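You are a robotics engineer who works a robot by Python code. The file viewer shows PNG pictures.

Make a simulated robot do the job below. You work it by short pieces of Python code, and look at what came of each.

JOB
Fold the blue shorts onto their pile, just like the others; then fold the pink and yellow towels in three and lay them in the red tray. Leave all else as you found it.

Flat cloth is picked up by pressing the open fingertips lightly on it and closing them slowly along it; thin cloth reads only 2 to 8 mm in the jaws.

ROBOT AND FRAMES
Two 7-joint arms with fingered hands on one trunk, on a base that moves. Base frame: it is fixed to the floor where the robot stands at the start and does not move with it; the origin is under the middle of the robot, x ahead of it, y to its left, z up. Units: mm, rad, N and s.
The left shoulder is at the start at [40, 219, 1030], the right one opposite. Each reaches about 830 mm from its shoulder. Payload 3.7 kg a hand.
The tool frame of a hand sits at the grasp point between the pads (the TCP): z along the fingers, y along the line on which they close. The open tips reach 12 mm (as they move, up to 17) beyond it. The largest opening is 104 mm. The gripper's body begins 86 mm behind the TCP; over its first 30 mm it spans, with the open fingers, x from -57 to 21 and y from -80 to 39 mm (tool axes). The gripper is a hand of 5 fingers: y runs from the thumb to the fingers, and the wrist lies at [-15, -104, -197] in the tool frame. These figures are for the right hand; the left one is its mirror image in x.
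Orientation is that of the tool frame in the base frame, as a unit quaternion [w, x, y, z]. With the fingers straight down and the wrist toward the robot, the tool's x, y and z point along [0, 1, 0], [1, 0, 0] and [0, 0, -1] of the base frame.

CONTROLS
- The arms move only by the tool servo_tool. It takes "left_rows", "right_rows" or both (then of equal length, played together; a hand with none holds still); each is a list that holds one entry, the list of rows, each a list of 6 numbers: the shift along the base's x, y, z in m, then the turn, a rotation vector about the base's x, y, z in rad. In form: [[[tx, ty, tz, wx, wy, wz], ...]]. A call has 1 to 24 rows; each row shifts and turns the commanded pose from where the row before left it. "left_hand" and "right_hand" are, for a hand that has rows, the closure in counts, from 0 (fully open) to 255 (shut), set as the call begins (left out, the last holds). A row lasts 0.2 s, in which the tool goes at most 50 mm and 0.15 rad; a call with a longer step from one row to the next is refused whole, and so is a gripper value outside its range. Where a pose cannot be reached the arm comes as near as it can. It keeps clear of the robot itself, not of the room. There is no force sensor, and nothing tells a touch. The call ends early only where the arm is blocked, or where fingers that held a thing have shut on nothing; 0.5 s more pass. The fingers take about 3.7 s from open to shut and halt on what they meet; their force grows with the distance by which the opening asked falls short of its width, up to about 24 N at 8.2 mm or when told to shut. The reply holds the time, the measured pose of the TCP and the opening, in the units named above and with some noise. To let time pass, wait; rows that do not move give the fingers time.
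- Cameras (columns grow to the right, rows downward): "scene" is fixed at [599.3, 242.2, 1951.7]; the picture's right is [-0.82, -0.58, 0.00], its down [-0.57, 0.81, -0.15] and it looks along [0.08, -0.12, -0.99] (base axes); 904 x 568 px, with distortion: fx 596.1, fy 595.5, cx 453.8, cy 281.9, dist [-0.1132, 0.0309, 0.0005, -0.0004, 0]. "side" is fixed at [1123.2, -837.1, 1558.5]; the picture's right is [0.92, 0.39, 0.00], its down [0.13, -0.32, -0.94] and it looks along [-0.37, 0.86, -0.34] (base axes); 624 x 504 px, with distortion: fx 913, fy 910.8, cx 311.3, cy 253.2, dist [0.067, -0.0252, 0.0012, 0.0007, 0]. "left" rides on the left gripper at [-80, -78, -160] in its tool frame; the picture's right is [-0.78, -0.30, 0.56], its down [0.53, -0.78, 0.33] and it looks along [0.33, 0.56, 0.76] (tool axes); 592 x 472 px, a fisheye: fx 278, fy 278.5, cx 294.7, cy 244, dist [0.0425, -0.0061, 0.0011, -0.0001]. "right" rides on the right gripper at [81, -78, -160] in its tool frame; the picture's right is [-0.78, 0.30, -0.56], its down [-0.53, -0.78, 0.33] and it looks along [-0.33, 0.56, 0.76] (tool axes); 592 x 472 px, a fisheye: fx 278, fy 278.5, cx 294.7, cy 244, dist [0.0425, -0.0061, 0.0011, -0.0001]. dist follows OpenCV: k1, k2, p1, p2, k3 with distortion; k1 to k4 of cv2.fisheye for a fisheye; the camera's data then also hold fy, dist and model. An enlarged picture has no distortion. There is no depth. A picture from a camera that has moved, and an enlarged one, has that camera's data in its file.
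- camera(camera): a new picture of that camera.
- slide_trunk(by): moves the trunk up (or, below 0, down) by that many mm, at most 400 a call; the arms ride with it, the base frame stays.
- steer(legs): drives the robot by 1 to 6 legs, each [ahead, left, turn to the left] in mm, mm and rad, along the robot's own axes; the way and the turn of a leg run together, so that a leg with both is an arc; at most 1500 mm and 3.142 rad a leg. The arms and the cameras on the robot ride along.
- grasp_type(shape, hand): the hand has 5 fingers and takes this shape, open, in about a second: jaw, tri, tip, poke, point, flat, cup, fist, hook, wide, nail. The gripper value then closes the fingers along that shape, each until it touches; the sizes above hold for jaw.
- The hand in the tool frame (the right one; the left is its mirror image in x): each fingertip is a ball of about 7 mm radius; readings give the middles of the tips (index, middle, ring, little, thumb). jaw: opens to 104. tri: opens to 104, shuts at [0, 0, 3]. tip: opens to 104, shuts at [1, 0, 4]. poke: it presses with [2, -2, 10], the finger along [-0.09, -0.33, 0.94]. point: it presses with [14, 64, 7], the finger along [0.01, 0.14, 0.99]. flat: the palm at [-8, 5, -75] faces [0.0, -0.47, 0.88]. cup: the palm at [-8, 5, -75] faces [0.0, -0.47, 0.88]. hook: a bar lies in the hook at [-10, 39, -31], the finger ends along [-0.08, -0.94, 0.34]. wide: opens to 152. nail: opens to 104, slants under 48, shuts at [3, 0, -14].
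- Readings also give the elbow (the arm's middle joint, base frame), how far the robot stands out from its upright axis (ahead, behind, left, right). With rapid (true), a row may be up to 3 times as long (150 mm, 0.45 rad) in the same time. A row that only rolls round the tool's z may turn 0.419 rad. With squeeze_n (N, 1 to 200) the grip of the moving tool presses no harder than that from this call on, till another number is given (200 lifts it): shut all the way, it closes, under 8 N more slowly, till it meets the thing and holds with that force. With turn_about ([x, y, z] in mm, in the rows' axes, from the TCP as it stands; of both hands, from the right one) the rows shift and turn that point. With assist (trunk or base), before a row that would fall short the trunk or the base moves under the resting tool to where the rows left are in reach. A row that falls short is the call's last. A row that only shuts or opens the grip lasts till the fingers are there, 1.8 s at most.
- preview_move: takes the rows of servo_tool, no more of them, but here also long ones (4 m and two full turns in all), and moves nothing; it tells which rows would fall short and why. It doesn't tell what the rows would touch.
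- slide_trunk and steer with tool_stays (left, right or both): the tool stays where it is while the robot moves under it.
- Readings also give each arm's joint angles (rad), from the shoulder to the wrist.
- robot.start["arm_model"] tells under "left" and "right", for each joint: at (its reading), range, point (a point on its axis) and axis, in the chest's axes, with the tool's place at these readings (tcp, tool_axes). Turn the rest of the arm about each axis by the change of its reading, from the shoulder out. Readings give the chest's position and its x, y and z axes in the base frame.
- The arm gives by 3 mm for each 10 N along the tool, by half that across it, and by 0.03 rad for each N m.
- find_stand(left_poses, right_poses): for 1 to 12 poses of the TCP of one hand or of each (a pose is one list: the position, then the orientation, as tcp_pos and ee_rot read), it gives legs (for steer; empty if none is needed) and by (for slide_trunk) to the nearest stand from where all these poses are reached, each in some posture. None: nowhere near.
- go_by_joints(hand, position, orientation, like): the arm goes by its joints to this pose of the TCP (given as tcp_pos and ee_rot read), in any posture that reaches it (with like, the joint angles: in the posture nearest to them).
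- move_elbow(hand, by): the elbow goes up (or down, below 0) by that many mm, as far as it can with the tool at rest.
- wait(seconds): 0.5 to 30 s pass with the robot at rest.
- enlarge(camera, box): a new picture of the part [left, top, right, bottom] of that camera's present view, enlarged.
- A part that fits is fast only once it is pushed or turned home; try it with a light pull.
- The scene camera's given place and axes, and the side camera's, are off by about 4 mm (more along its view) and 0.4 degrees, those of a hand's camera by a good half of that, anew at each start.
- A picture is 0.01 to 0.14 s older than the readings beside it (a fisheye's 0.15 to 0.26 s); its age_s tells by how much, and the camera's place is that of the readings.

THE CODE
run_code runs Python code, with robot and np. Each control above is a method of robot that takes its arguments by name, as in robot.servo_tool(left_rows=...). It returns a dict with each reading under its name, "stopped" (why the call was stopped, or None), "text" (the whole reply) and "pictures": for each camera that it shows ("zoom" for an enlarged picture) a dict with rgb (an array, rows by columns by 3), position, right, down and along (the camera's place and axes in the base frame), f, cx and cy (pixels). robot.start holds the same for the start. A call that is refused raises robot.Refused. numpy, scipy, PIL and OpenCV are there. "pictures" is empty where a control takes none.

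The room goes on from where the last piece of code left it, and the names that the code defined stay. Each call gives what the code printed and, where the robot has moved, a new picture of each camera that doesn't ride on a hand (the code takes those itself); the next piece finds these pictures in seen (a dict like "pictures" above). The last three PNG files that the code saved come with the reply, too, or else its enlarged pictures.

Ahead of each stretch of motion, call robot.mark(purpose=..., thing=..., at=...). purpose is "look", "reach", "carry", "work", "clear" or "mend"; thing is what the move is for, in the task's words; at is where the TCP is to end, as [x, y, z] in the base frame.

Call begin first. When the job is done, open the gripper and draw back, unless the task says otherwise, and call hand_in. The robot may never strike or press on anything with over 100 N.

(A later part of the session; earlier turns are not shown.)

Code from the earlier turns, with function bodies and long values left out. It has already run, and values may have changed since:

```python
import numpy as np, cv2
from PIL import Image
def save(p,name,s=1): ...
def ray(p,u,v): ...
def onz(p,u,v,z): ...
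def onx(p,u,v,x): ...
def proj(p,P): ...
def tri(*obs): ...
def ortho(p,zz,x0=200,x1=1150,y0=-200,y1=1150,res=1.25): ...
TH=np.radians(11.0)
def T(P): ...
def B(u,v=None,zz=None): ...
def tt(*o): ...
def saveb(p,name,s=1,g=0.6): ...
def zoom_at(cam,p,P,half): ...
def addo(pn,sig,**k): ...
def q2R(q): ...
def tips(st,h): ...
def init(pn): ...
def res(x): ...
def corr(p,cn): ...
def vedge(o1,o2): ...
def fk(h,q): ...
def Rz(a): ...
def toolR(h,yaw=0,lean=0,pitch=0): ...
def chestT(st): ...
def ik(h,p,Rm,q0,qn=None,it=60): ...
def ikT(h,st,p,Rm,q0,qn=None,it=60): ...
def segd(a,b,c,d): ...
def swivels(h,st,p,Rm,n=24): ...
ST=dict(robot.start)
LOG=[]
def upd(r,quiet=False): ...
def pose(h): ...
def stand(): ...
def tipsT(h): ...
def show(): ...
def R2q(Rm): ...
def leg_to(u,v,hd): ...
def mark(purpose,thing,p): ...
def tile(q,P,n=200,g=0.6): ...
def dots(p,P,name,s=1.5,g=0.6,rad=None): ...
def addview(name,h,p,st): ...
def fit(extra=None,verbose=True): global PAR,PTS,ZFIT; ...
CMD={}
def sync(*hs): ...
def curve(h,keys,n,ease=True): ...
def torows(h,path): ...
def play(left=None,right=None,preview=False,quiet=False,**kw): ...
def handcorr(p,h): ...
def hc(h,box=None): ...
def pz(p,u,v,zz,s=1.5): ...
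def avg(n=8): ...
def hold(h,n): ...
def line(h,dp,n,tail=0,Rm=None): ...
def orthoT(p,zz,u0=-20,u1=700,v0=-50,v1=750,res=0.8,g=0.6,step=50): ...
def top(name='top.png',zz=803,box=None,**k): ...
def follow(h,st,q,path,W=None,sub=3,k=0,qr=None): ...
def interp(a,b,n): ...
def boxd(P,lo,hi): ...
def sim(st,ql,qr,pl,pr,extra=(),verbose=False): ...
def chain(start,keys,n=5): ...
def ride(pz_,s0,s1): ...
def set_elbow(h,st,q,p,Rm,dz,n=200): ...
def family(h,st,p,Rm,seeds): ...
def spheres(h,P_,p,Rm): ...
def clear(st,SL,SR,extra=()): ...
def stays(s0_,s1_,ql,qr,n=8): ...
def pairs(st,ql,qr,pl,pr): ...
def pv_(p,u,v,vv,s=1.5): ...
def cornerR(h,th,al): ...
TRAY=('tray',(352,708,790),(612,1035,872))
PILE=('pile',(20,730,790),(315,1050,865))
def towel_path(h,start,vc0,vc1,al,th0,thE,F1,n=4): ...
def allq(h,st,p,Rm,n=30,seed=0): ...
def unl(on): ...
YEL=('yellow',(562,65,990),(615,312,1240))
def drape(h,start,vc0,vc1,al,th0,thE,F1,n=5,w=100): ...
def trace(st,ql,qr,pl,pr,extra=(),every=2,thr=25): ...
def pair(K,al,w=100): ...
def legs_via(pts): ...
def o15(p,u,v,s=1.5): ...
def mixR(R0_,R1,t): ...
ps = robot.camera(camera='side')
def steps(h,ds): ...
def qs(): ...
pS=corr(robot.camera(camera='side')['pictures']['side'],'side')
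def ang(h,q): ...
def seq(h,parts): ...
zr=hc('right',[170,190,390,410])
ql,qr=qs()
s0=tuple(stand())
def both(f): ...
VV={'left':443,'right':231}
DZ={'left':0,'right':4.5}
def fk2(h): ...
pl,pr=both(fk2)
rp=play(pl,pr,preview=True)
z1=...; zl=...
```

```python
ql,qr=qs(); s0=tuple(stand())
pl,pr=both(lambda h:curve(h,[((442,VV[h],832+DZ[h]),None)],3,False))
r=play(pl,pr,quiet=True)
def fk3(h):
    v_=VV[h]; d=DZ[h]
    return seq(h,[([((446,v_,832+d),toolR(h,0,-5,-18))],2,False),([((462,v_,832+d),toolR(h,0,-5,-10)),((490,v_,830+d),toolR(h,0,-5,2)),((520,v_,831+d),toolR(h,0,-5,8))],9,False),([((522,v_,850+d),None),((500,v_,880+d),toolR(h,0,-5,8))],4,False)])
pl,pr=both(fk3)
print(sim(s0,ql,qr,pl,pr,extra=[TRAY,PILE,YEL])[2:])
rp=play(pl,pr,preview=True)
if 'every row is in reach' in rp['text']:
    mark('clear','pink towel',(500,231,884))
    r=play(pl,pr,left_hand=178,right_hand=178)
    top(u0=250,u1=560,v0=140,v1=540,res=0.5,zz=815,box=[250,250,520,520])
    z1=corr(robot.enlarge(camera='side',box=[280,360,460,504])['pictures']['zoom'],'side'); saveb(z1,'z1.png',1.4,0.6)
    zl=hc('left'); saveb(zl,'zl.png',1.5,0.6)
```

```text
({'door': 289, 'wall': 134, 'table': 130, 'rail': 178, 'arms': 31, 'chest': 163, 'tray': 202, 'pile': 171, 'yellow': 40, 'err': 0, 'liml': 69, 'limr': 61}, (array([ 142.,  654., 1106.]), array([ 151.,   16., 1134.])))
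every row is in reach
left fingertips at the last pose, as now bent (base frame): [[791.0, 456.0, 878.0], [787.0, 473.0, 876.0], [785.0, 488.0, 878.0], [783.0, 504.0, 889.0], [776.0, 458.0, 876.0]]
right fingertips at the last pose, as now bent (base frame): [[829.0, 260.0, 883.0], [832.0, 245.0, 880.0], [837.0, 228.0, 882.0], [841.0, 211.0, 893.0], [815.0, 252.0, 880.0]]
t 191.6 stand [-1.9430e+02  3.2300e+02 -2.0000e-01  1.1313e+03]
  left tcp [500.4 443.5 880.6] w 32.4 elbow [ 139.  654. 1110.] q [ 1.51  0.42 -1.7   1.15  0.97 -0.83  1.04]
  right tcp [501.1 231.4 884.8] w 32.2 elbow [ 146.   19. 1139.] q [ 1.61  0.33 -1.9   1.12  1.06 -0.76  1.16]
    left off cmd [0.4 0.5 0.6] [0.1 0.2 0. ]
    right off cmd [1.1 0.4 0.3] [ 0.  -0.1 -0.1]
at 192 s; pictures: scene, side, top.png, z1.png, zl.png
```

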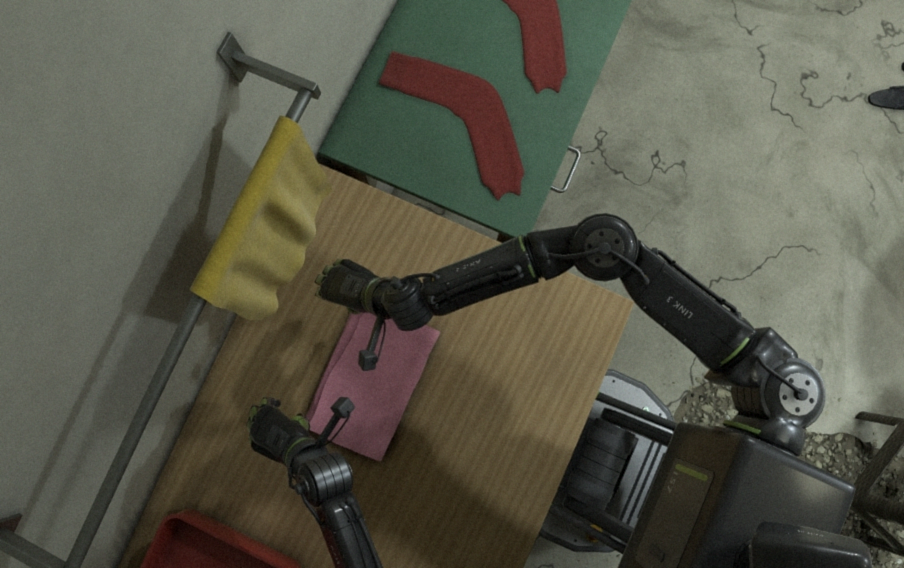

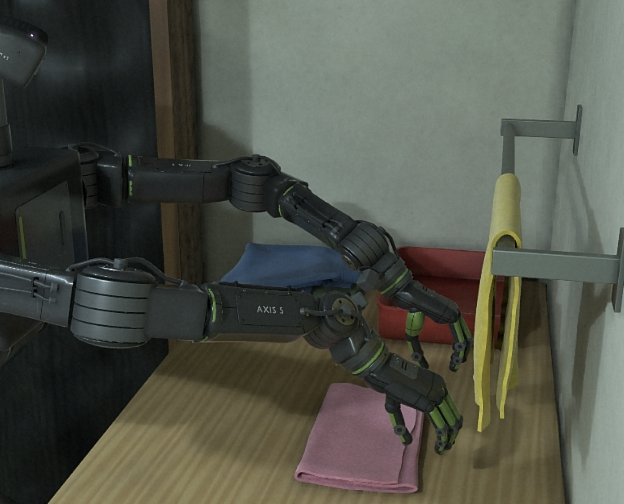

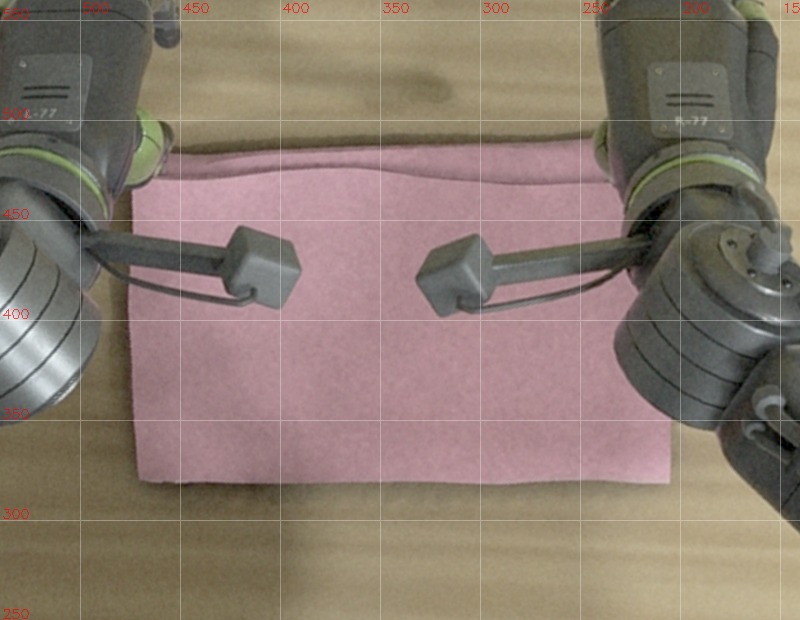

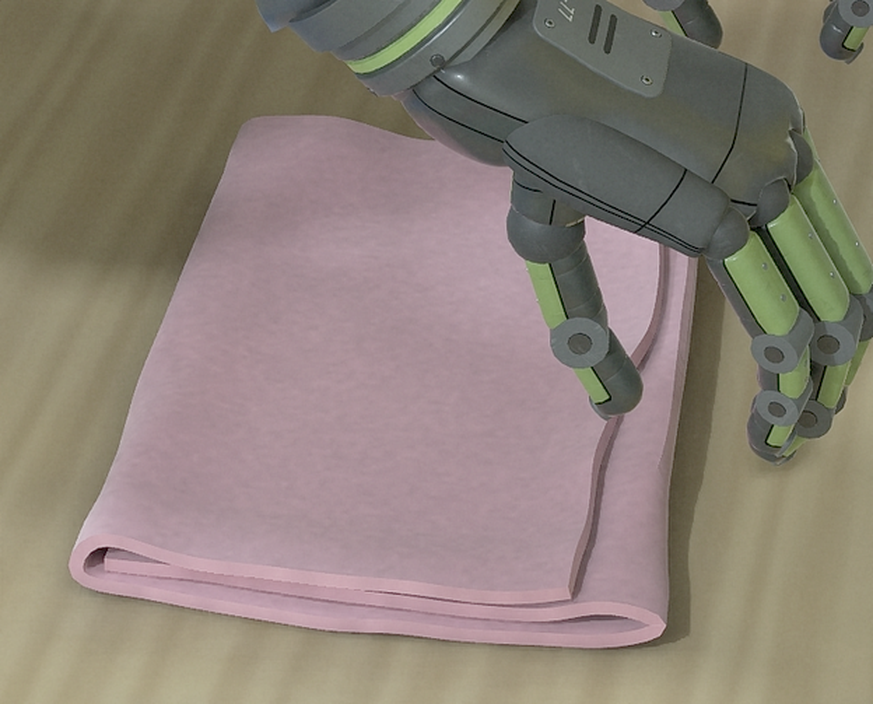

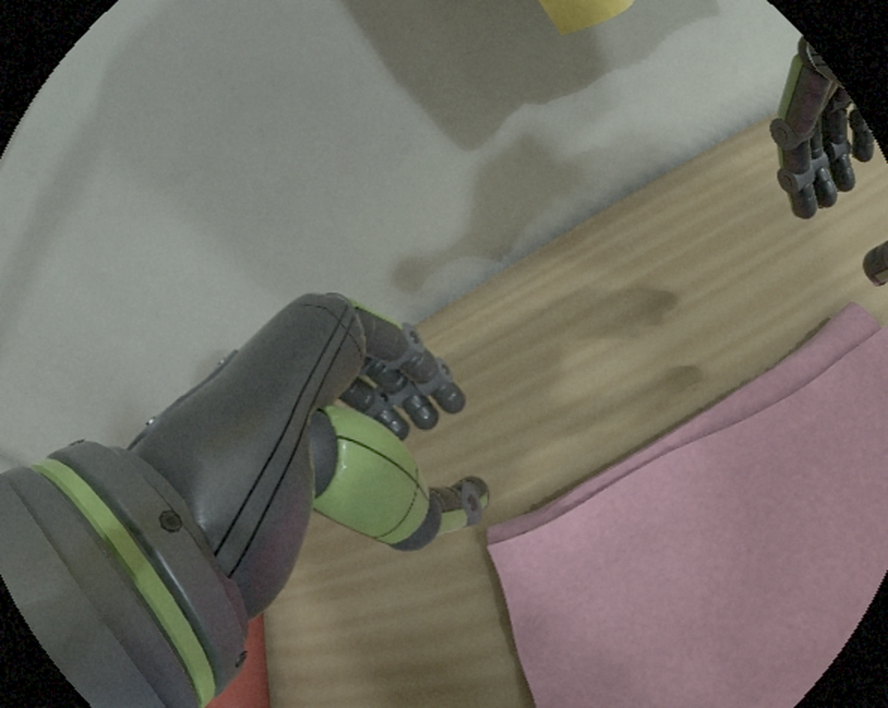

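```python
print(ST['stands out'])
zt=corr(robot.enlarge(camera='side',box=[370,230,560,380])['pictures']['zoom'],'side'); saveb(zt,'zt.png',1.4,0.6)
zc=corr(robot.enlarge(camera='scene',box=[120,480,320,568])['pictures']['zoom'],'scene'); saveb(zc,'zc.png',1,0.6)
```

```text
[760.0, 360.0, 400.0, 380.0]
at 192 s; pictures: zt.png, zc.png
```

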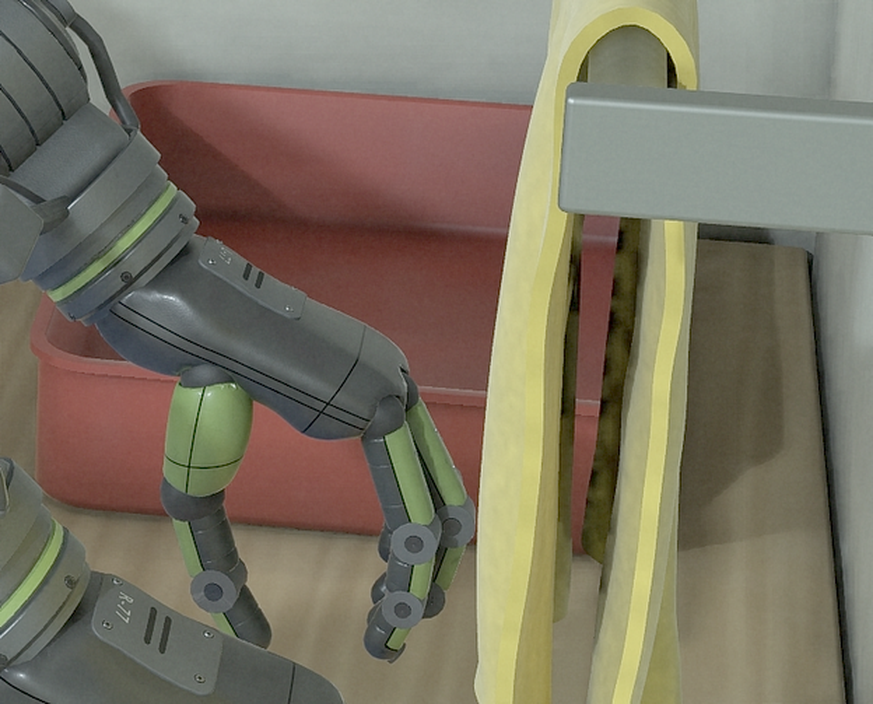

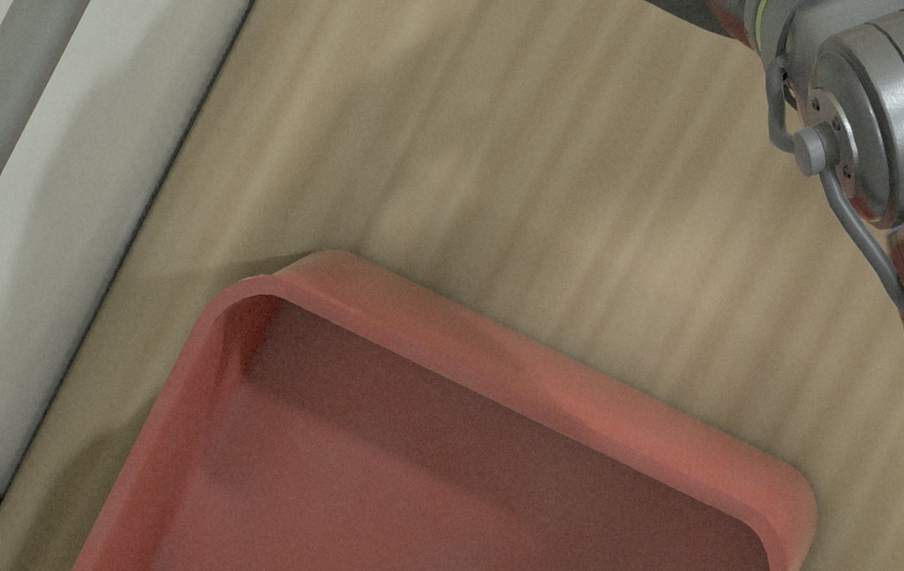

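```python
for nm,a,b,z in [('base right wall',400,275,799),('base right wall',750,446,799),('rim inner R',330,322,870),('rim inner R',700,503,870),('rim inner far',200,372,870),('rim inner far',110,550,870),('rim outer far',170,372,870),('rim outer far',75,565,870),('rim inner near',768,560,870),('floor far',230,400,803),('floor far',152,560,803)]:
    print(nm,pz(zc,a,b,z,1))
# side view from earlier (pS): whole tray
for nm,a,b,z in [('rim far-left outer',300,92,870),('rim left',500,104,870),('floor left',300,227,803),('floor left',480,237,803),('rim right outer',130,374,870),('rim right',450,397,870),('base right',130,514,799),('base right',340,531,799)]:
    print(nm,pz(zt,a,b,z,1.4))
im=Image.fromarray((255*(pS['rgb'][230:360,365:560]/255.)**0.6).astype(np.uint8)).resize((195*5,130*5),Image.LANCZOS); im.save('t0.png')
```

```text
base right wall [580.3 707.7 799. ]
base right wall [407.6 707.6 799. ]
rim inner R [578.6 708.4 870. ]
rim inner R [407.7 708.2 870. ]
rim inner far [617.9 747.7 870. ]
rim inner far [618.  823.2 870. ]
rim outer far [629.1 752.8 870. ]
rim outer far [628.2 834.1 870. ]
rim inner near [372.6 716.2 870. ]
floor far [622.1 782.7 803. ]
floor far [621.2 854.2 803. ]
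rim far-left outer [ 448.8 1033.6  870. ]
rim left [ 543.5 1036.2  870. ]
floor left [ 452.4 1027.2  803. ]
floor left [ 538.3 1031.9  803. ]
rim right outer [408.9 679.7 870. ]
rim right [537.  683.2 870. ]
base right [409.1 697.8 799. ]
base right [495.6 699.4 799. ]
at 192 s; pictures: t0.png
```

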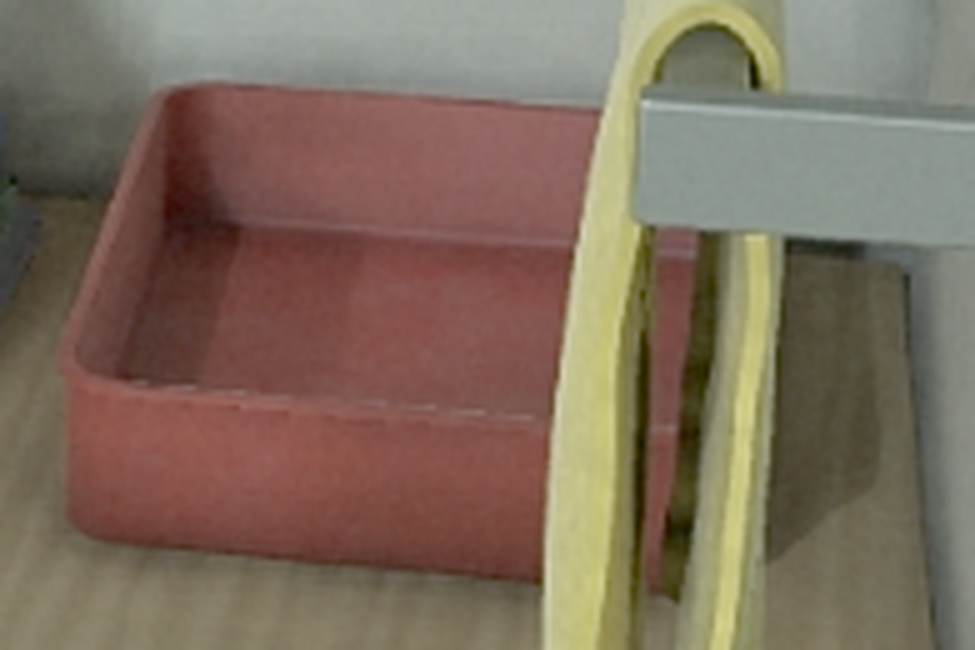

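```python
ql,qr=qs(); s0=tuple(stand())
def handpts(h,p,Rm,w=30):
    sg=1 if h=='right' else -1; o=w/2
    S=[(6,7+o,4,8),(-11,7+o,4,8),(-27,8+o,0,8),(-42,10+o,-13,8),(0,-8-o,3,8),(10,26+o*.7,-40,10),(-11,28+o*.7,-40,10),(-30,26+o*.7,-42,10),(-47,22+o*.7,-52,10),(10,22,-80,12),(-47,15,-85,12),(0,-22-o*.8,-22,10),(0,-38-o*.5,-58,13),(0,-55,-100,17),(-40,-30,-105,20)]
    return np.array([(*(p+Rm@np.array([sg*x,y,z_])),r_) for x,y,z_,r_ in S])
WALLS=[((362,701,790),(372,1050,864)),((620,701,790),(630,1050,864)),((362,701,790),(630,711,864)),((362,1040,790),(630,1050,864))]
def trayclear(h,path,w=30):
    return round(min((boxd(S[:,:3],lo,hi)-S[:,3]).min() for p,Rm in path for S in [handpts(h,np.array(p),Rm,w)] for lo,hi in WALLS))
res=[]
for yaw,HS in((0,99),(10,96)):
  G={h:toolR(h,yaw,-5,15) for h in('left','right')}
  SG={'left':1,'right':-1}
  pk={h:chain(CMD[h],[((345,340+SG[h]*HS,850),G[h]),((345,340+SG[h]*HS,822),G[h]),((370,340+SG[h]*HS,1030),G[h])],4) for h in G}
  a,b,w_,e_=sim(s0,ql,qr,pk['left'],pk['right']); print(yaw,w_)
  for sD in [(-110,530,20),(-125,560,15),(-125,600,10),(-125,520,25),(-100,600,15),(-125,560,20),(-90,560,20)]:
    for cz in (s0[3],):
      st=(*sD,cz)
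      rd={h:ride(pk[h][-1],s0,st) for h in G}
      pt={h:chain(rd[h],[((540,875+SG[h]*HS,1000),toolR(h,yaw,-5,20)),((545,875+SG[h]*HS,940),toolR(h,yaw,-5,20)),((490,875+SG[h]*HS,875),toolR(h,yaw,-5,15)),((440,875+SG[h]*HS,828),toolR(h,yaw,-5,5))],5) for h in G}
      a2,b2,w_,e_=sim(st,a,b,pt['left'],pt['right'],extra=[PILE,YEL])
      print('  ',sD,rd['left'][0].round(),w_,e_,trayclear('left',pt['left']),trayclear('right',pt['right']))
```

```text
0 {'door': 210, 'wall': 196, 'table': 109, 'rail': 219, 'arms': 17, 'chest': 182, 'err': 0, 'liml': 54, 'limr': 56}
   (-110, 530, 20) [ 380.  833. 1030.] {'door': 5, 'wall': -6, 'table': 131, 'rail': 118, 'arms': 14, 'chest': 140, 'pile': 71, 'yellow': 190, 'err': 0, 'liml': 65, 'limr': 37} (array([  34., 1005., 1085.]), array([ 291.,  468., 1109.])) 11 10
   (-125, 560, 15) [ 389.  820. 1030.] {'door': 1, 'wall': -27, 'table': 131, 'rail': 119, 'arms': 15, 'chest': 137, 'pile': 71, 'yellow': 222, 'err': 0, 'liml': 73, 'limr': 32} (array([  38., 1039., 1093.]), array([ 266.,  471., 1108.])) 11 10
   (-125, 600, 10) [ 410.  814. 1030.] {'door': -2, 'wall': -73, 'table': 131, 'rail': 119, 'arms': 16, 'chest': 137, 'pile': 71, 'yellow': 243, 'err': 0, 'liml': 70, 'limr': 33} (array([  50., 1086., 1099.]), array([ 258.,  474., 1110.])) 11 10
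   (-125, 520, 25) [ 336.  865. 1030.] {'door': -25, 'wall': 0, 'table': 131, 'rail': 121, 'arms': 12, 'chest': 148, 'pile': 71, 'yellow': 188, 'err': -12, 'liml': 11, 'limr': 46} (array([  35.,  959., 1070.]), array([ 293.,  468., 1110.])) 11 10
   (-100, 600, 15) [ 414.  860. 1030.] {'door': 1, 'wall': -76, 'table': 131, 'rail': 117, 'arms': 15, 'chest': 149, 'pile': 71, 'yellow': 203, 'err': 0, 'liml': 70, 'limr': 49} (array([  50., 1089., 1098.]), array([ 305.,  470., 1117.])) 11 10
   (-125, 560, 20) [ 365.  863. 1030.] {'door': -12, 'wall': -33, 'table': 131, 'rail': 120, 'arms': 14, 'chest': 148, 'pile': 71, 'yellow': 207, 'err': 0, 'liml': 63, 'limr': 46} (array([  35., 1024., 1086.]), array([ 288.,  470., 1113.])) 11 10
   (-90, 560, 20) [ 400.  863. 1030.] {'door': 6, 'wall': -36, 'table': 131, 'rail': 116, 'arms': 14, 'chest': 149, 'pile': 71, 'yellow': 172, 'err': 0, 'liml': 72, 'limr': 48} (array([  40., 1047., 1094.]), array([ 323.,  469., 1116.])) 11 10
10 {'door': 237, 'wall': 194, 'table': 109, 'rail': 213, 'arms': 17, 'chest': 183, 'err': 0, 'liml': 55, 'limr': 58}
   (-110, 530, 20) [ 381.  831. 1030.] {'door': 17, 'wall': 5, 'table': 131, 'rail': 114, 'arms': 14, 'chest': 147, 'pile': 70, 'yellow': 189, 'err': 0, 'liml': 74, 'limr': 43} (array([  32., 1007., 1087.]), array([ 298.,  453., 1117.])) 10 13
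   (-125, 560, 15) [ 390.  817. 1030.] {'door': 1, 'wall': -26, 'table': 131, 'rail': 115, 'arms': 15, 'chest': 143, 'pile': 70, 'yellow': 223, 'err': 0, 'liml': 72, 'limr': 40} (array([  38., 1039., 1091.]), array([ 272.,  457., 1115.])) 10 13
   (-125, 600, 10) [ 411.  811. 1030.] {'door': -1, 'wall': -71, 'table': 131, 'rail': 115, 'arms': 16, 'chest': 143, 'pile': 70, 'yellow': 243, 'err': 0, 'liml': 69, 'limr': 40} (array([  52., 1084., 1094.]), array([ 262.,  460., 1117.])) 10 13
   (-125, 520, 25) [ 338.  862. 1030.] {'door': -13, 'wall': 11, 'table': 131, 'rail': 116, 'arms': 13, 'chest': 153, 'pile': 70, 'yellow': 189, 'err': 0, 'liml': 28, 'limr': 52} (array([  29.,  967., 1076.]), array([ 300.,  453., 1118.])) 10 13
   (-100, 600, 15) [ 415.  857. 1030.] {'door': 2, 'wall': -73, 'table': 131, 'rail': 113, 'arms': 15, 'chest': 155, 'pile': 70, 'yellow': 203, 'err': 0, 'liml': 70, 'limr': 54} (array([  53., 1086., 1093.]), array([ 308.,  455., 1124.])) 10 13
   (-125, 560, 20) [ 366.  861. 1030.] {'door': -4, 'wall': -20, 'table': 131, 'rail': 116, 'arms': 14, 'chest': 154, 'pile': 70, 'yellow': 206, 'err': 0, 'liml': 75, 'limr': 53} (array([  34., 1024., 1086.]), array([ 293.,  455., 1120.])) 10 13
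   (-90, 560, 20) [ 401.  861. 1030.] {'door': 8, 'wall': -33, 'table': 131, 'rail': 111, 'arms': 14, 'chest': 155, 'pile': 70, 'yellow': 172, 'err': 0, 'liml': 72, 'limr': 53} (array([  40., 1046., 1091.]), array([ 328.,  454., 1123.])) 10 13
at 192 s; pictures: none, as the robot has not moved
```

```python
import itertools,time
t0=time.time(); res=[]
SG={'left':1,'right':-1}
for yaw,HS in((0,99),(10,97)):
  G={h:toolR(h,yaw,-5,15) for h in('left','right')}
  pk={h:chain(CMD[h],[((345,340+SG[h]*HS,850),G[h]),((345,340+SG[h]*HS,822),G[h]),((440,340+SG[h]*HS,1030),G[h])],3) for h in G}
  a,b,w_,e_=sim(s0,ql,qr,pk['left'],pk['right'])
  for su,sv_,hd,cz in itertools.product((-130,-100),(450,480,510),(20,26,32),(s0[3],1220)):
      st=(su,sv_,hd,cz)
      rd={h:ride(pk[h][-1],s0,st) for h in G}
      pt={h:[rd[h]]+chain(rd[h],[((530,875+SG[h]*HS,1000),toolR(h,yaw,-5,20)),((535,875+SG[h]*HS,940),toolR(h,yaw,-5,20)),((490,875+SG[h]*HS,875),toolR(h,yaw,-5,15)),((445,875+SG[h]*HS,828),toolR(h,yaw,-5,5))],3) for h in G}
      a2,b2,w_,e_=sim(st,a,b,pt['left'],pt['right'],extra=[PILE,YEL])
      sc=min(w_['door'],w_['wall'],w_['liml'],w_['limr'],40+w_['err']*10)
      res.append((sc,yaw,st,w_,e_))
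res.sort(key=lambda x:-x[0])
for x in res[:14]: print(x)
print([x for x in res if x[1]==0][:5]); print(time.time()-t0)
```

```text
(40, 10, (-100, 480, 26, np.float64(1131.3)), {'door': 44, 'wall': 41, 'table': 131, 'rail': 89, 'arms': 14, 'chest': 143, 'pile': 75, 'yellow': 163, 'err': 0, 'liml': 50, 'limr': 40}, (array([  37.,  937., 1077.]), array([ 309.,  455., 1126.])))
(29, 10, (-100, 510, 20, 1220), {'door': 45, 'wall': 34, 'table': 131, 'rail': 24, 'arms': 16, 'chest': 130, 'pile': 75, 'yellow': 187, 'err': 0, 'liml': 75, 'limr': 29}, (array([  56.,  968., 1141.]), array([ 282.,  471., 1151.])))
(27, 10, (-130, 510, 20, np.float64(1131.3)), {'door': 27, 'wall': 41, 'table': 131, 'rail': 99, 'arms': 16, 'chest': 138, 'pile': 75, 'yellow': 211, 'err': 0, 'liml': 63, 'limr': 34}, (array([  35.,  969., 1082.]), array([ 266.,  460., 1120.])))
(27, 10, (-130, 510, 20, 1220), {'door': 28, 'wall': 41, 'table': 131, 'rail': 49, 'arms': 16, 'chest': 127, 'pile': 75, 'yellow': 215, 'err': 0, 'liml': 43, 'limr': 27}, (array([  53.,  937., 1126.]), array([ 247.,  477., 1144.])))
(25, 0, (-100, 510, 20, np.float64(1131.3)), {'door': 33, 'wall': 25, 'table': 131, 'rail': 86, 'arms': 14, 'chest': 134, 'pile': 76, 'yellow': 182, 'err': 0, 'liml': 74, 'limr': 30}, (array([  40.,  988., 1087.]), array([ 291.,  470., 1114.])))
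(25, 10, (-100, 480, 20, np.float64(1131.3)), {'door': 48, 'wall': 41, 'table': 131, 'rail': 80, 'arms': 16, 'chest': 131, 'pile': 75, 'yellow': 174, 'err': 0, 'liml': 76, 'limr': 25}, (array([  37.,  961., 1087.]), array([ 282.,  455., 1117.])))
(24, 0, (-100, 510, 20, 1220), {'door': 37, 'wall': 25, 'table': 131, 'rail': 31, 'arms': 14, 'chest': 124, 'pile': 76, 'yellow': 185, 'err': -1, 'liml': 58, 'limr': 24}, (array([  57.,  962., 1127.]), array([ 270.,  485., 1141.])))
(23, 10, (-100, 510, 26, np.float64(1131.3)), {'door': 23, 'wall': 35, 'table': 131, 'rail': 89, 'arms': 14, 'chest': 151, 'pile': 75, 'yellow': 163, 'err': 0, 'liml': 68, 'limr': 50}, (array([  35.,  970., 1082.]), array([ 323.,  458., 1134.])))
(23, 10, (-100, 510, 26, 1220), {'door': 23, 'wall': 34, 'table': 131, 'rail': 38, 'arms': 14, 'chest': 144, 'pile': 75, 'yellow': 174, 'err': 0, 'liml': 50, 'limr': 44}, (array([  53.,  940., 1127.]), array([ 310.,  472., 1159.])))
(22, 10, (-130, 480, 20, np.float64(1131.3)), {'door': 47, 'wall': 41, 'table': 131, 'rail': 99, 'arms': 16, 'chest': 130, 'pile': 75, 'yellow': 201, 'err': 0, 'liml': 43, 'limr': 22}, (array([  38.,  935., 1077.]), array([ 248.,  461., 1109.])))
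(22, 10, (-100, 510, 20, np.float64(1131.3)), {'door': 30, 'wall': 22, 'table': 131, 'rail': 80, 'arms': 16, 'chest': 139, 'pile': 75, 'yellow': 182, 'err': 0, 'liml': 76, 'limr': 35}, (array([  37.,  991., 1091.]), array([ 298.,  457., 1126.])))
(19, 0, (-130, 510, 20, np.float64(1131.3)), {'door': 19, 'wall': 25, 'table': 131, 'rail': 103, 'arms': 14, 'chest': 133, 'pile': 76, 'yellow': 212, 'err': 0, 'liml': 35, 'limr': 26}, (array([  41.,  963., 1077.]), array([ 258.,  474., 1108.])))
(18, 10, (-100, 480, 20, 1220), {'door': 59, 'wall': 41, 'table': 131, 'rail': 24, 'arms': 16, 'chest': 120, 'pile': 75, 'yellow': 181, 'err': 0, 'liml': 62, 'limr': 18}, (array([  57.,  935., 1134.]), array([ 259.,  471., 1140.])))
(17, 0, (-100, 480, 20, np.float64(1131.3)), {'door': 53, 'wall': 25, 'table': 131, 'rail': 86, 'arms': 14, 'chest': 126, 'pile': 76, 'yellow': 181, 'err': 0, 'liml': 56, 'limr': 17}, (array([  43.,  956., 1081.]), array([ 271.,  470., 1105.])))
[(25, 0, (-100, 510, 20, np.float64(1131.3)), {'door': 33, 'wall': 25, 'table': 131, 'rail': 86, 'arms': 14, 'chest': 134, 'pile': 76, 'yellow': 182, 'err': 0, 'liml': 74, 'limr': 30}, (array([  40.,  988., 1087.]), array([ 291.,  470., 1114.]))), (24, 0, (-100, 510, 20, 1220), {'door': 37, 'wall': 25, 'table': 131, 'rail': 31, 'arms': 14, 'chest': 124, 'pile': 76, 'yellow': 185, 'err': -1, 'liml': 58, 'limr': 24}, (array([  57.,  962., 1127.]), array([ 270.,  485., 1141.]))), (19, 0, (-130, 510, 20, np.float64(1131.3)), {'door': 19, 'wall': 25, 'table': 131, 'rail': 103, 'arms': 14, 'chest': 133, 'pile': 76, 'yellow': 212, 'err': 0, 'liml': 35, 'limr': 26}, (array([  41.,  963., 1077.]), array([ 258.,  474., 1108.]))), (17, 0, (-100, 480, 20, np.float64(1131.3)), {'door': 53, 'wall': 25, 'table': 131, 'rail': 86, 'arms':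 14, 'chest': 126, 'pile': 76, 'yellow': 181, 'err': 0, 'liml': 56, 'limr': 17}, (array([  43.,  956., 1081.]), array([ 271.,  470., 1105.]))), (11, 0, (-100, 480, 20, 1220), {'door': 53, 'wall': 25, 'table': 131, 'rail': 31, 'arms': 14, 'chest': 111, 'pile': 76, 'yellow': 184, 'err': -1, 'liml': 31, 'limr': 11}, (array([  63.,  924., 1119.]), array([ 242.,  488., 1131.])))]
2.3871095180511475
at 192 s; pictures: none, as the robot has not moved
```

```python
p0=corr(ps['pictures']['side'],'side')
for nm,a,b in [('hip centre',57,487),('hip front',110,480),('hip bottom',65,535),('thigh',0,600),('chest front bottom',170,430)]:
    print(nm,[pv_(p0,a,b,vv,1.5) for vv in (351,381)])
seen_st=[]
for L in LOG:
    if 'robot x, y, heading' in L:
        x,y,hd=L['robot x, y, heading']; q=T([x,y,0]); s=(round(q[0],-1),round(q[1],-1),round(np.degrees(hd-TH)))
        if not seen_st or seen_st[-1]!=s: seen_st.append(s)
print(seen_st)
im=Image.fromarray((255*(p0['rgb'][230:504,0:220]/255.)**0.5).astype(np.uint8)).resize((220*3,274*3),Image.LANCZOS); im.save('t0.png')
```

```text
hip centre [array([-142.5,  351. ,  934.8]), array([-159.8,  381. ,  919.8])]
hip front [array([-79.8, 351. , 948.7]), array([-95.5, 381. , 934. ])]
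hip bottom [array([-139.2,  351. ,  877.2]), array([-156.4,  381. ,  860.8])]
thigh [array([-227.4,  351. ,  787. ]), array([-246.8,  381. ,  768.4])]
chest front bottom [array([  -6.4,  351. , 1012.8]), array([-20.4, 381. , 999.7])]
[(np.float64(-360.0), np.float64(140.0), -11), (np.float64(-170.0), np.float64(510.0), 0), (np.float64(-170.0), np.float64(330.0), 0), (np.float64(-160.0), np.float64(310.0), -10), (np.float64(-210.0), np.float64(520.0), 32), (np.float64(-140.0), np.float64(360.0), 50), (np.float64(-130.0), np.float64(450.0), 1), (np.float64(-190.0), np.float64(320.0), 0)]
at 192 s; pictures: t0.png
```

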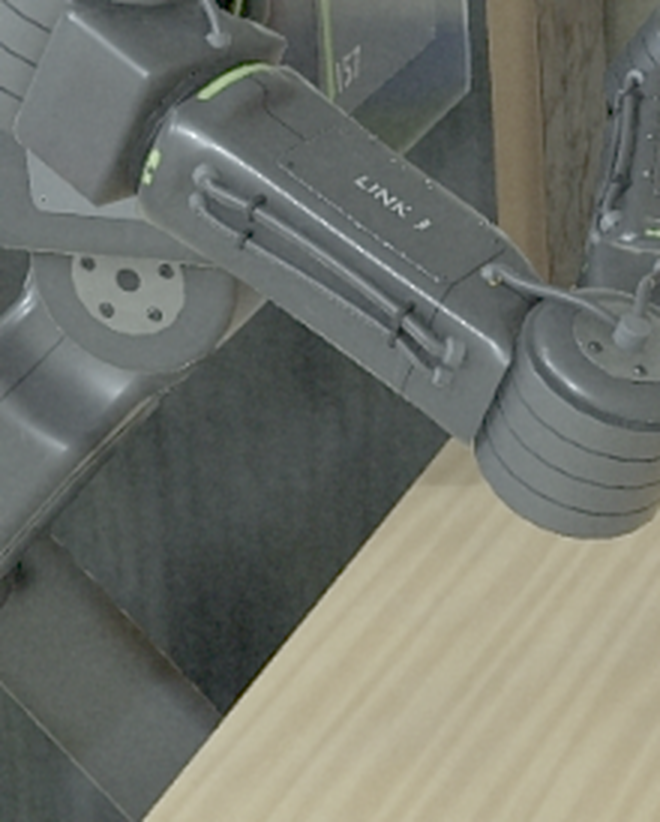

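```python
ql,qr=qs(); s0=tuple(stand())
VP={'left':429,'right':237}; UP={'left':335,'right':337}
G={h:toolR(h,10,-5,11) for h in('left','right')}
pl,pr=both(lambda h:curve(h,[((400,(VP[h]+VV[h])/2,875+DZ[h]),mixR(CMD[h][1],G[h],0.6)),((UP[h]+2,VP[h],838+DZ[h]),G[h])],10))
print(sim(s0,ql,qr,pl,pr,extra=[TRAY,PILE,YEL])[2:])
rp=play(pl,pr,preview=True)
if 'every row is in reach' in rp['text']:
    mark('reach','pink towel',(337,237,818))
    r=play(pl,pr,left_hand=112,right_hand=112)
    print(tipsT('left').round(1)); print(tipsT('right').round(1))
    top(u0=230,u1=540,v0=140,v1=540,res=0.5,zz=815,box=[250,250,520,520])
    z1=corr(robot.enlarge(camera='side',box=[240,340,440,504])['pictures']['zoom'],'side'); saveb(z1,'z1.png',1.4,0.6)
    zl=hc('left',[150,170,420,440]); saveb(zl,'zl.png',1,0.6)
```

```text
({'door': 244, 'wall': 167, 'table': 132, 'rail': 214, 'arms': 16, 'chest': 177, 'tray': 209, 'pile': 152, 'yellow': 59, 'err': 0, 'liml': 59, 'limr': 61}, (array([ 112.,  709., 1082.]), array([ 109.,  -74., 1122.])))
every row is in reach
left fingertips at the last pose, as now bent (base frame): [[657.0, 420.0, 839.0], [652.0, 435.0, 838.0], [645.0, 451.0, 840.0], [639.0, 466.0, 851.0], [612.0, 409.0, 831.0]]
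right fingertips at the last pose, as now bent (base frame): [[692.0, 243.0, 844.0], [699.0, 228.0, 842.0], [704.0, 212.0, 845.0], [710.0, 197.0, 856.0], [651.0, 221.0, 835.0]]
t 194.6 stand [-1.9430e+02  3.2300e+02 -2.0000e-01  1.1271e+03]
  left tcp [336.5 429.5 839. ] w 56.4 elbow [ 109.  710. 1082.] q [ 1.41  0.62 -1.77  1.92  0.47 -1.31  1.77]
  right tcp [340.3 237.4 843.3] w 57.6 elbow [ 104.  -73. 1120.] q [ 1.57  0.65 -1.94  1.89  0.53 -0.92  1.59]
    left off cmd [-0.5  0.5  1. ] [-0.2 -0.3 -0.1]
    right off cmd [1.3 0.4 0.8] [ 0.  -0.1 -0.3]
[[373.6 429.5 841.8]
 [370.6 446.4 841.3]
 [368.2 462.4 843.5]
 [365.2 479.2 854.2]
 [302.1 422.8 828.2]]
[[374.1 249.5 846.2]
 [377.7 233.5 845.4]
 [379.6 216.6 846.7]
 [384.1 200.2 859. ]
 [305.8 232.2 833.1]]
at 195 s; pictures: scene, side, top.png, z1.png, zl.png
```

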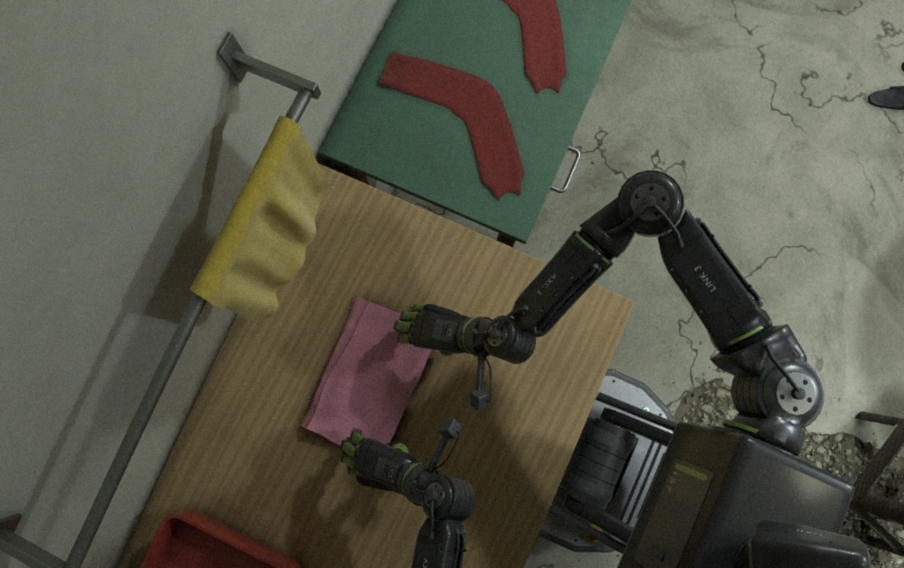

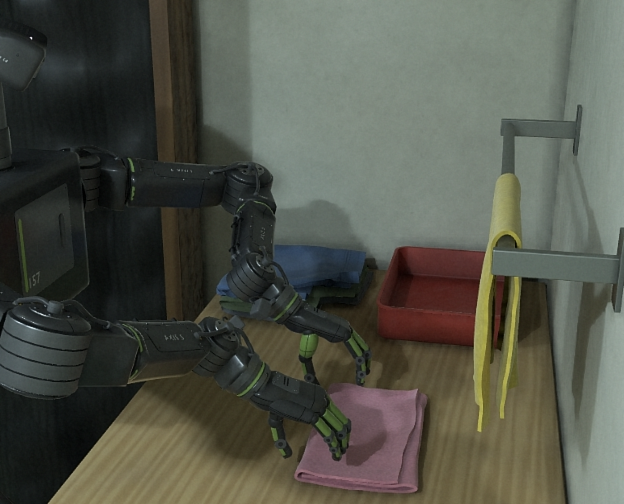

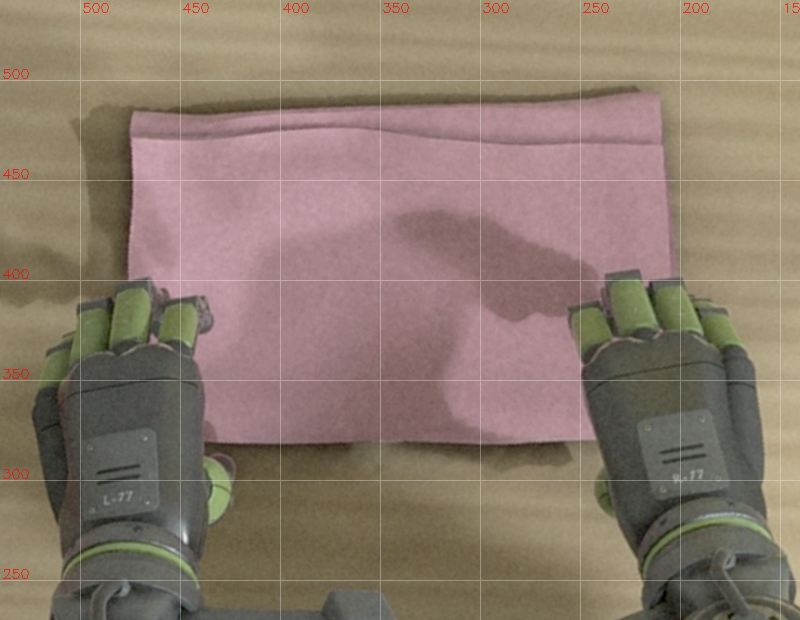

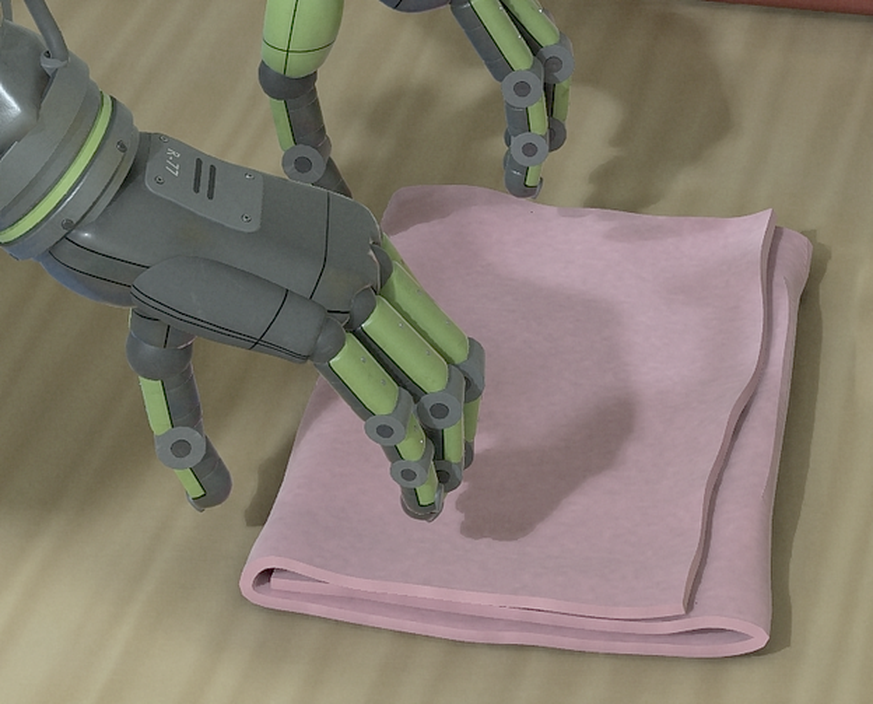

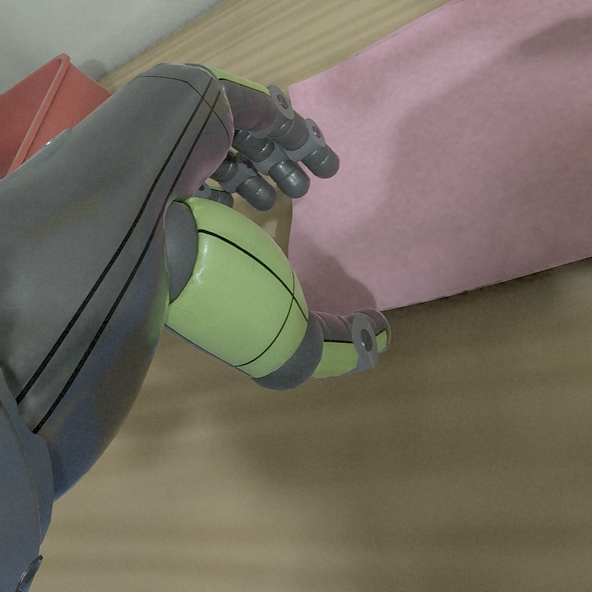

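```python
pl=curve('left',[((331,429,815),None)],4); pr=curve('right',[((334,237,819.5),None)],4)
r=play(pl,pr)
print(tipsT('left').round(1)); print(tipsT('right').round(1))
z1=corr(robot.enlarge(camera='side',box=[240,340,440,504])['pictures']['zoom'],'side'); saveb(z1,'z1.png',1.4,0.6)
```

```text
t 196.5 stand [-1.9430e+02  3.2300e+02 -2.0000e-01  1.1341e+03]
  left tcp [330.7 430.6 816. ] w 56.4 elbow [ 105.  709. 1071.] q [ 1.35  0.61 -1.79  1.9   0.39 -1.29  1.8 ]
  right tcp [334.9 237.7 821.9] w 57.2 elbow [ 103.  -70. 1108.] q [ 1.5   0.64 -1.95  1.87  0.45 -0.91  1.62]
    left off cmd [-0.3  1.6  1. ] [-0.3 -0.2 -0.1]
    right off cmd [0.9 0.7 2.4] [ 0.   0.1 -0.3]
[[367.9 430.7 818.7]
 [364.8 447.5 818.2]
 [362.4 463.5 820.4]
 [359.5 480.3 831.1]
 [296.3 423.9 805.2]]
[[368.8 249.7 824.7]
 [372.4 233.7 823.9]
 [374.3 216.8 825.1]
 [378.9 200.5 837.4]
 [300.4 232.4 811.8]]
at 197 s; pictures: scene, side, z1.png
```

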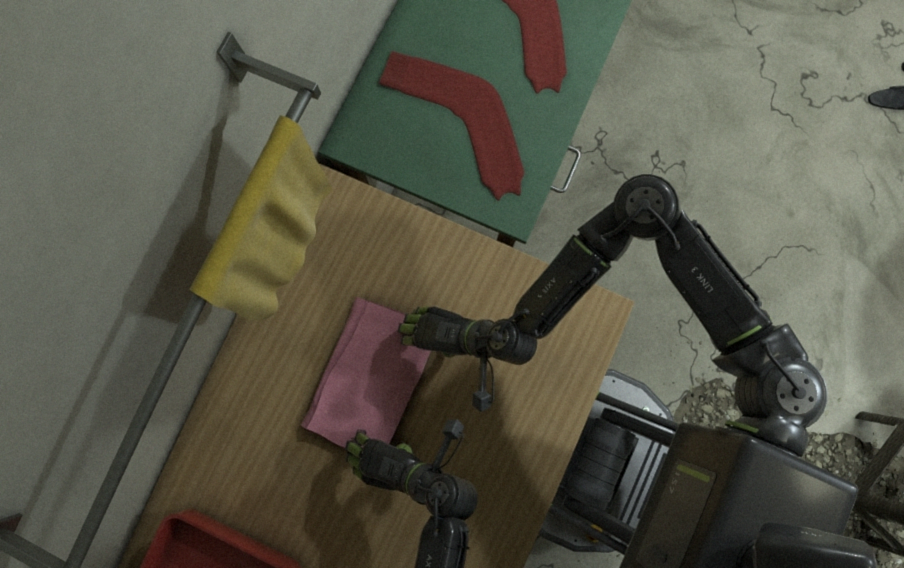

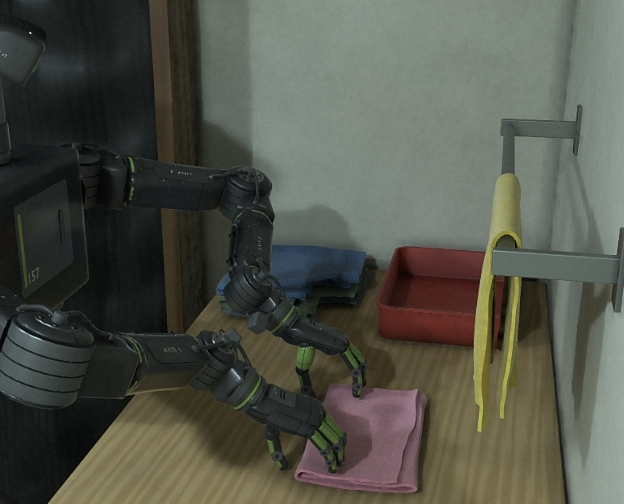

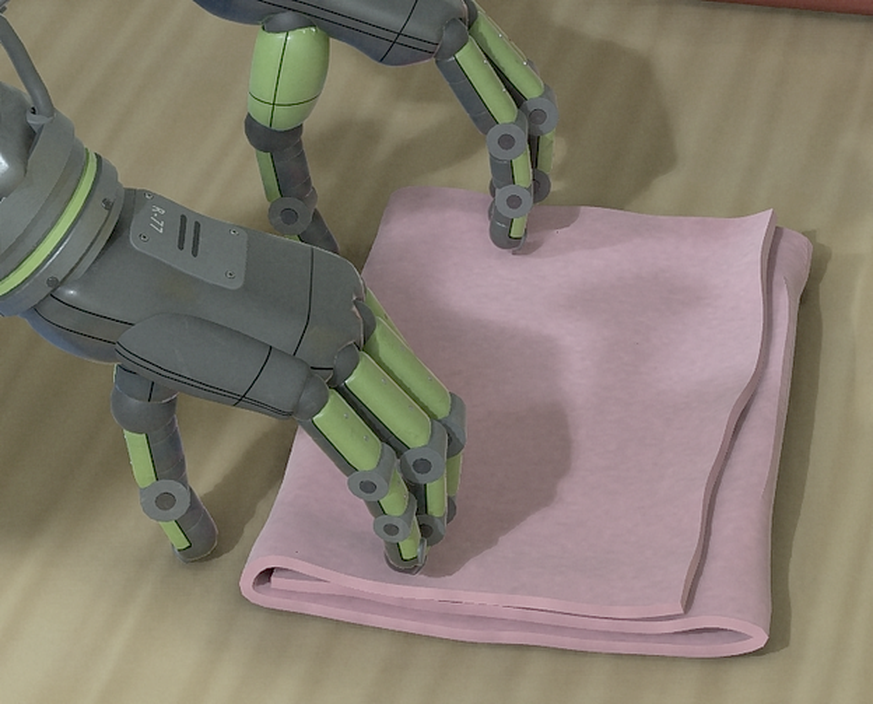

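```python
G2={h:toolR(h,10,-5,13) for h in('left','right')}
pl=line('left',(27,4.5,-1.5),10,tail=2,Rm=G2['left']); pr=line('right',(27,4.5,-0.5),10,tail=2,Rm=G2['right'])
r=play(pl,pr,left_hand=255,right_hand=255)
print(tipsT('left').round(1)); print(tipsT('right').round(1))
z1=corr(robot.enlarge(camera='side',box=[260,350,440,504])['pictures']['zoom'],'side'); saveb(z1,'z1.png',1.4,0.6)
zl=hc('left',[200,190,420,410]); zr=hc('right',[170,190,390,410])
saveb(zl,'zl.png',1,0.6); saveb(zr,'zr.png',1,0.6)
```

```text
t 199.4 stand [-1.9430e+02  3.2300e+02 -2.0000e-01  1.1342e+03]
  left tcp [358.1 434.5 816.6] w 0.8 elbow [ 107.  705. 1069.] q [ 1.34  0.6  -1.78  1.81  0.37 -1.23  1.77]
  right tcp [362.7 243.8 822.9] w 2.2 elbow [ 110.  -60. 1102.] q [ 1.48  0.6  -1.93  1.77  0.42 -0.86  1.61]
    left off cmd [0.1 1.  3.1] [-0.3 -0.2 -0.3]
    right off cmd [1.7 2.3 3.9] [ 0.1 -0.1 -0.1]
[[361.8 428.6 814.8]
 [359.8 445.5 813.3]
 [353.8 462.6 813.4]
 [350.6 477.8 825.6]
 [343.1 431.4 810. ]]
[[368.3 252.3 819.6]
 [371.7 234.6 820.1]
 [370.8 217.3 819.9]
 [369.8 200.7 831.2]
 [346.2 242.8 814.6]]
at 200 s; pictures: scene, side, z1.png, zl.png, zr.png
```

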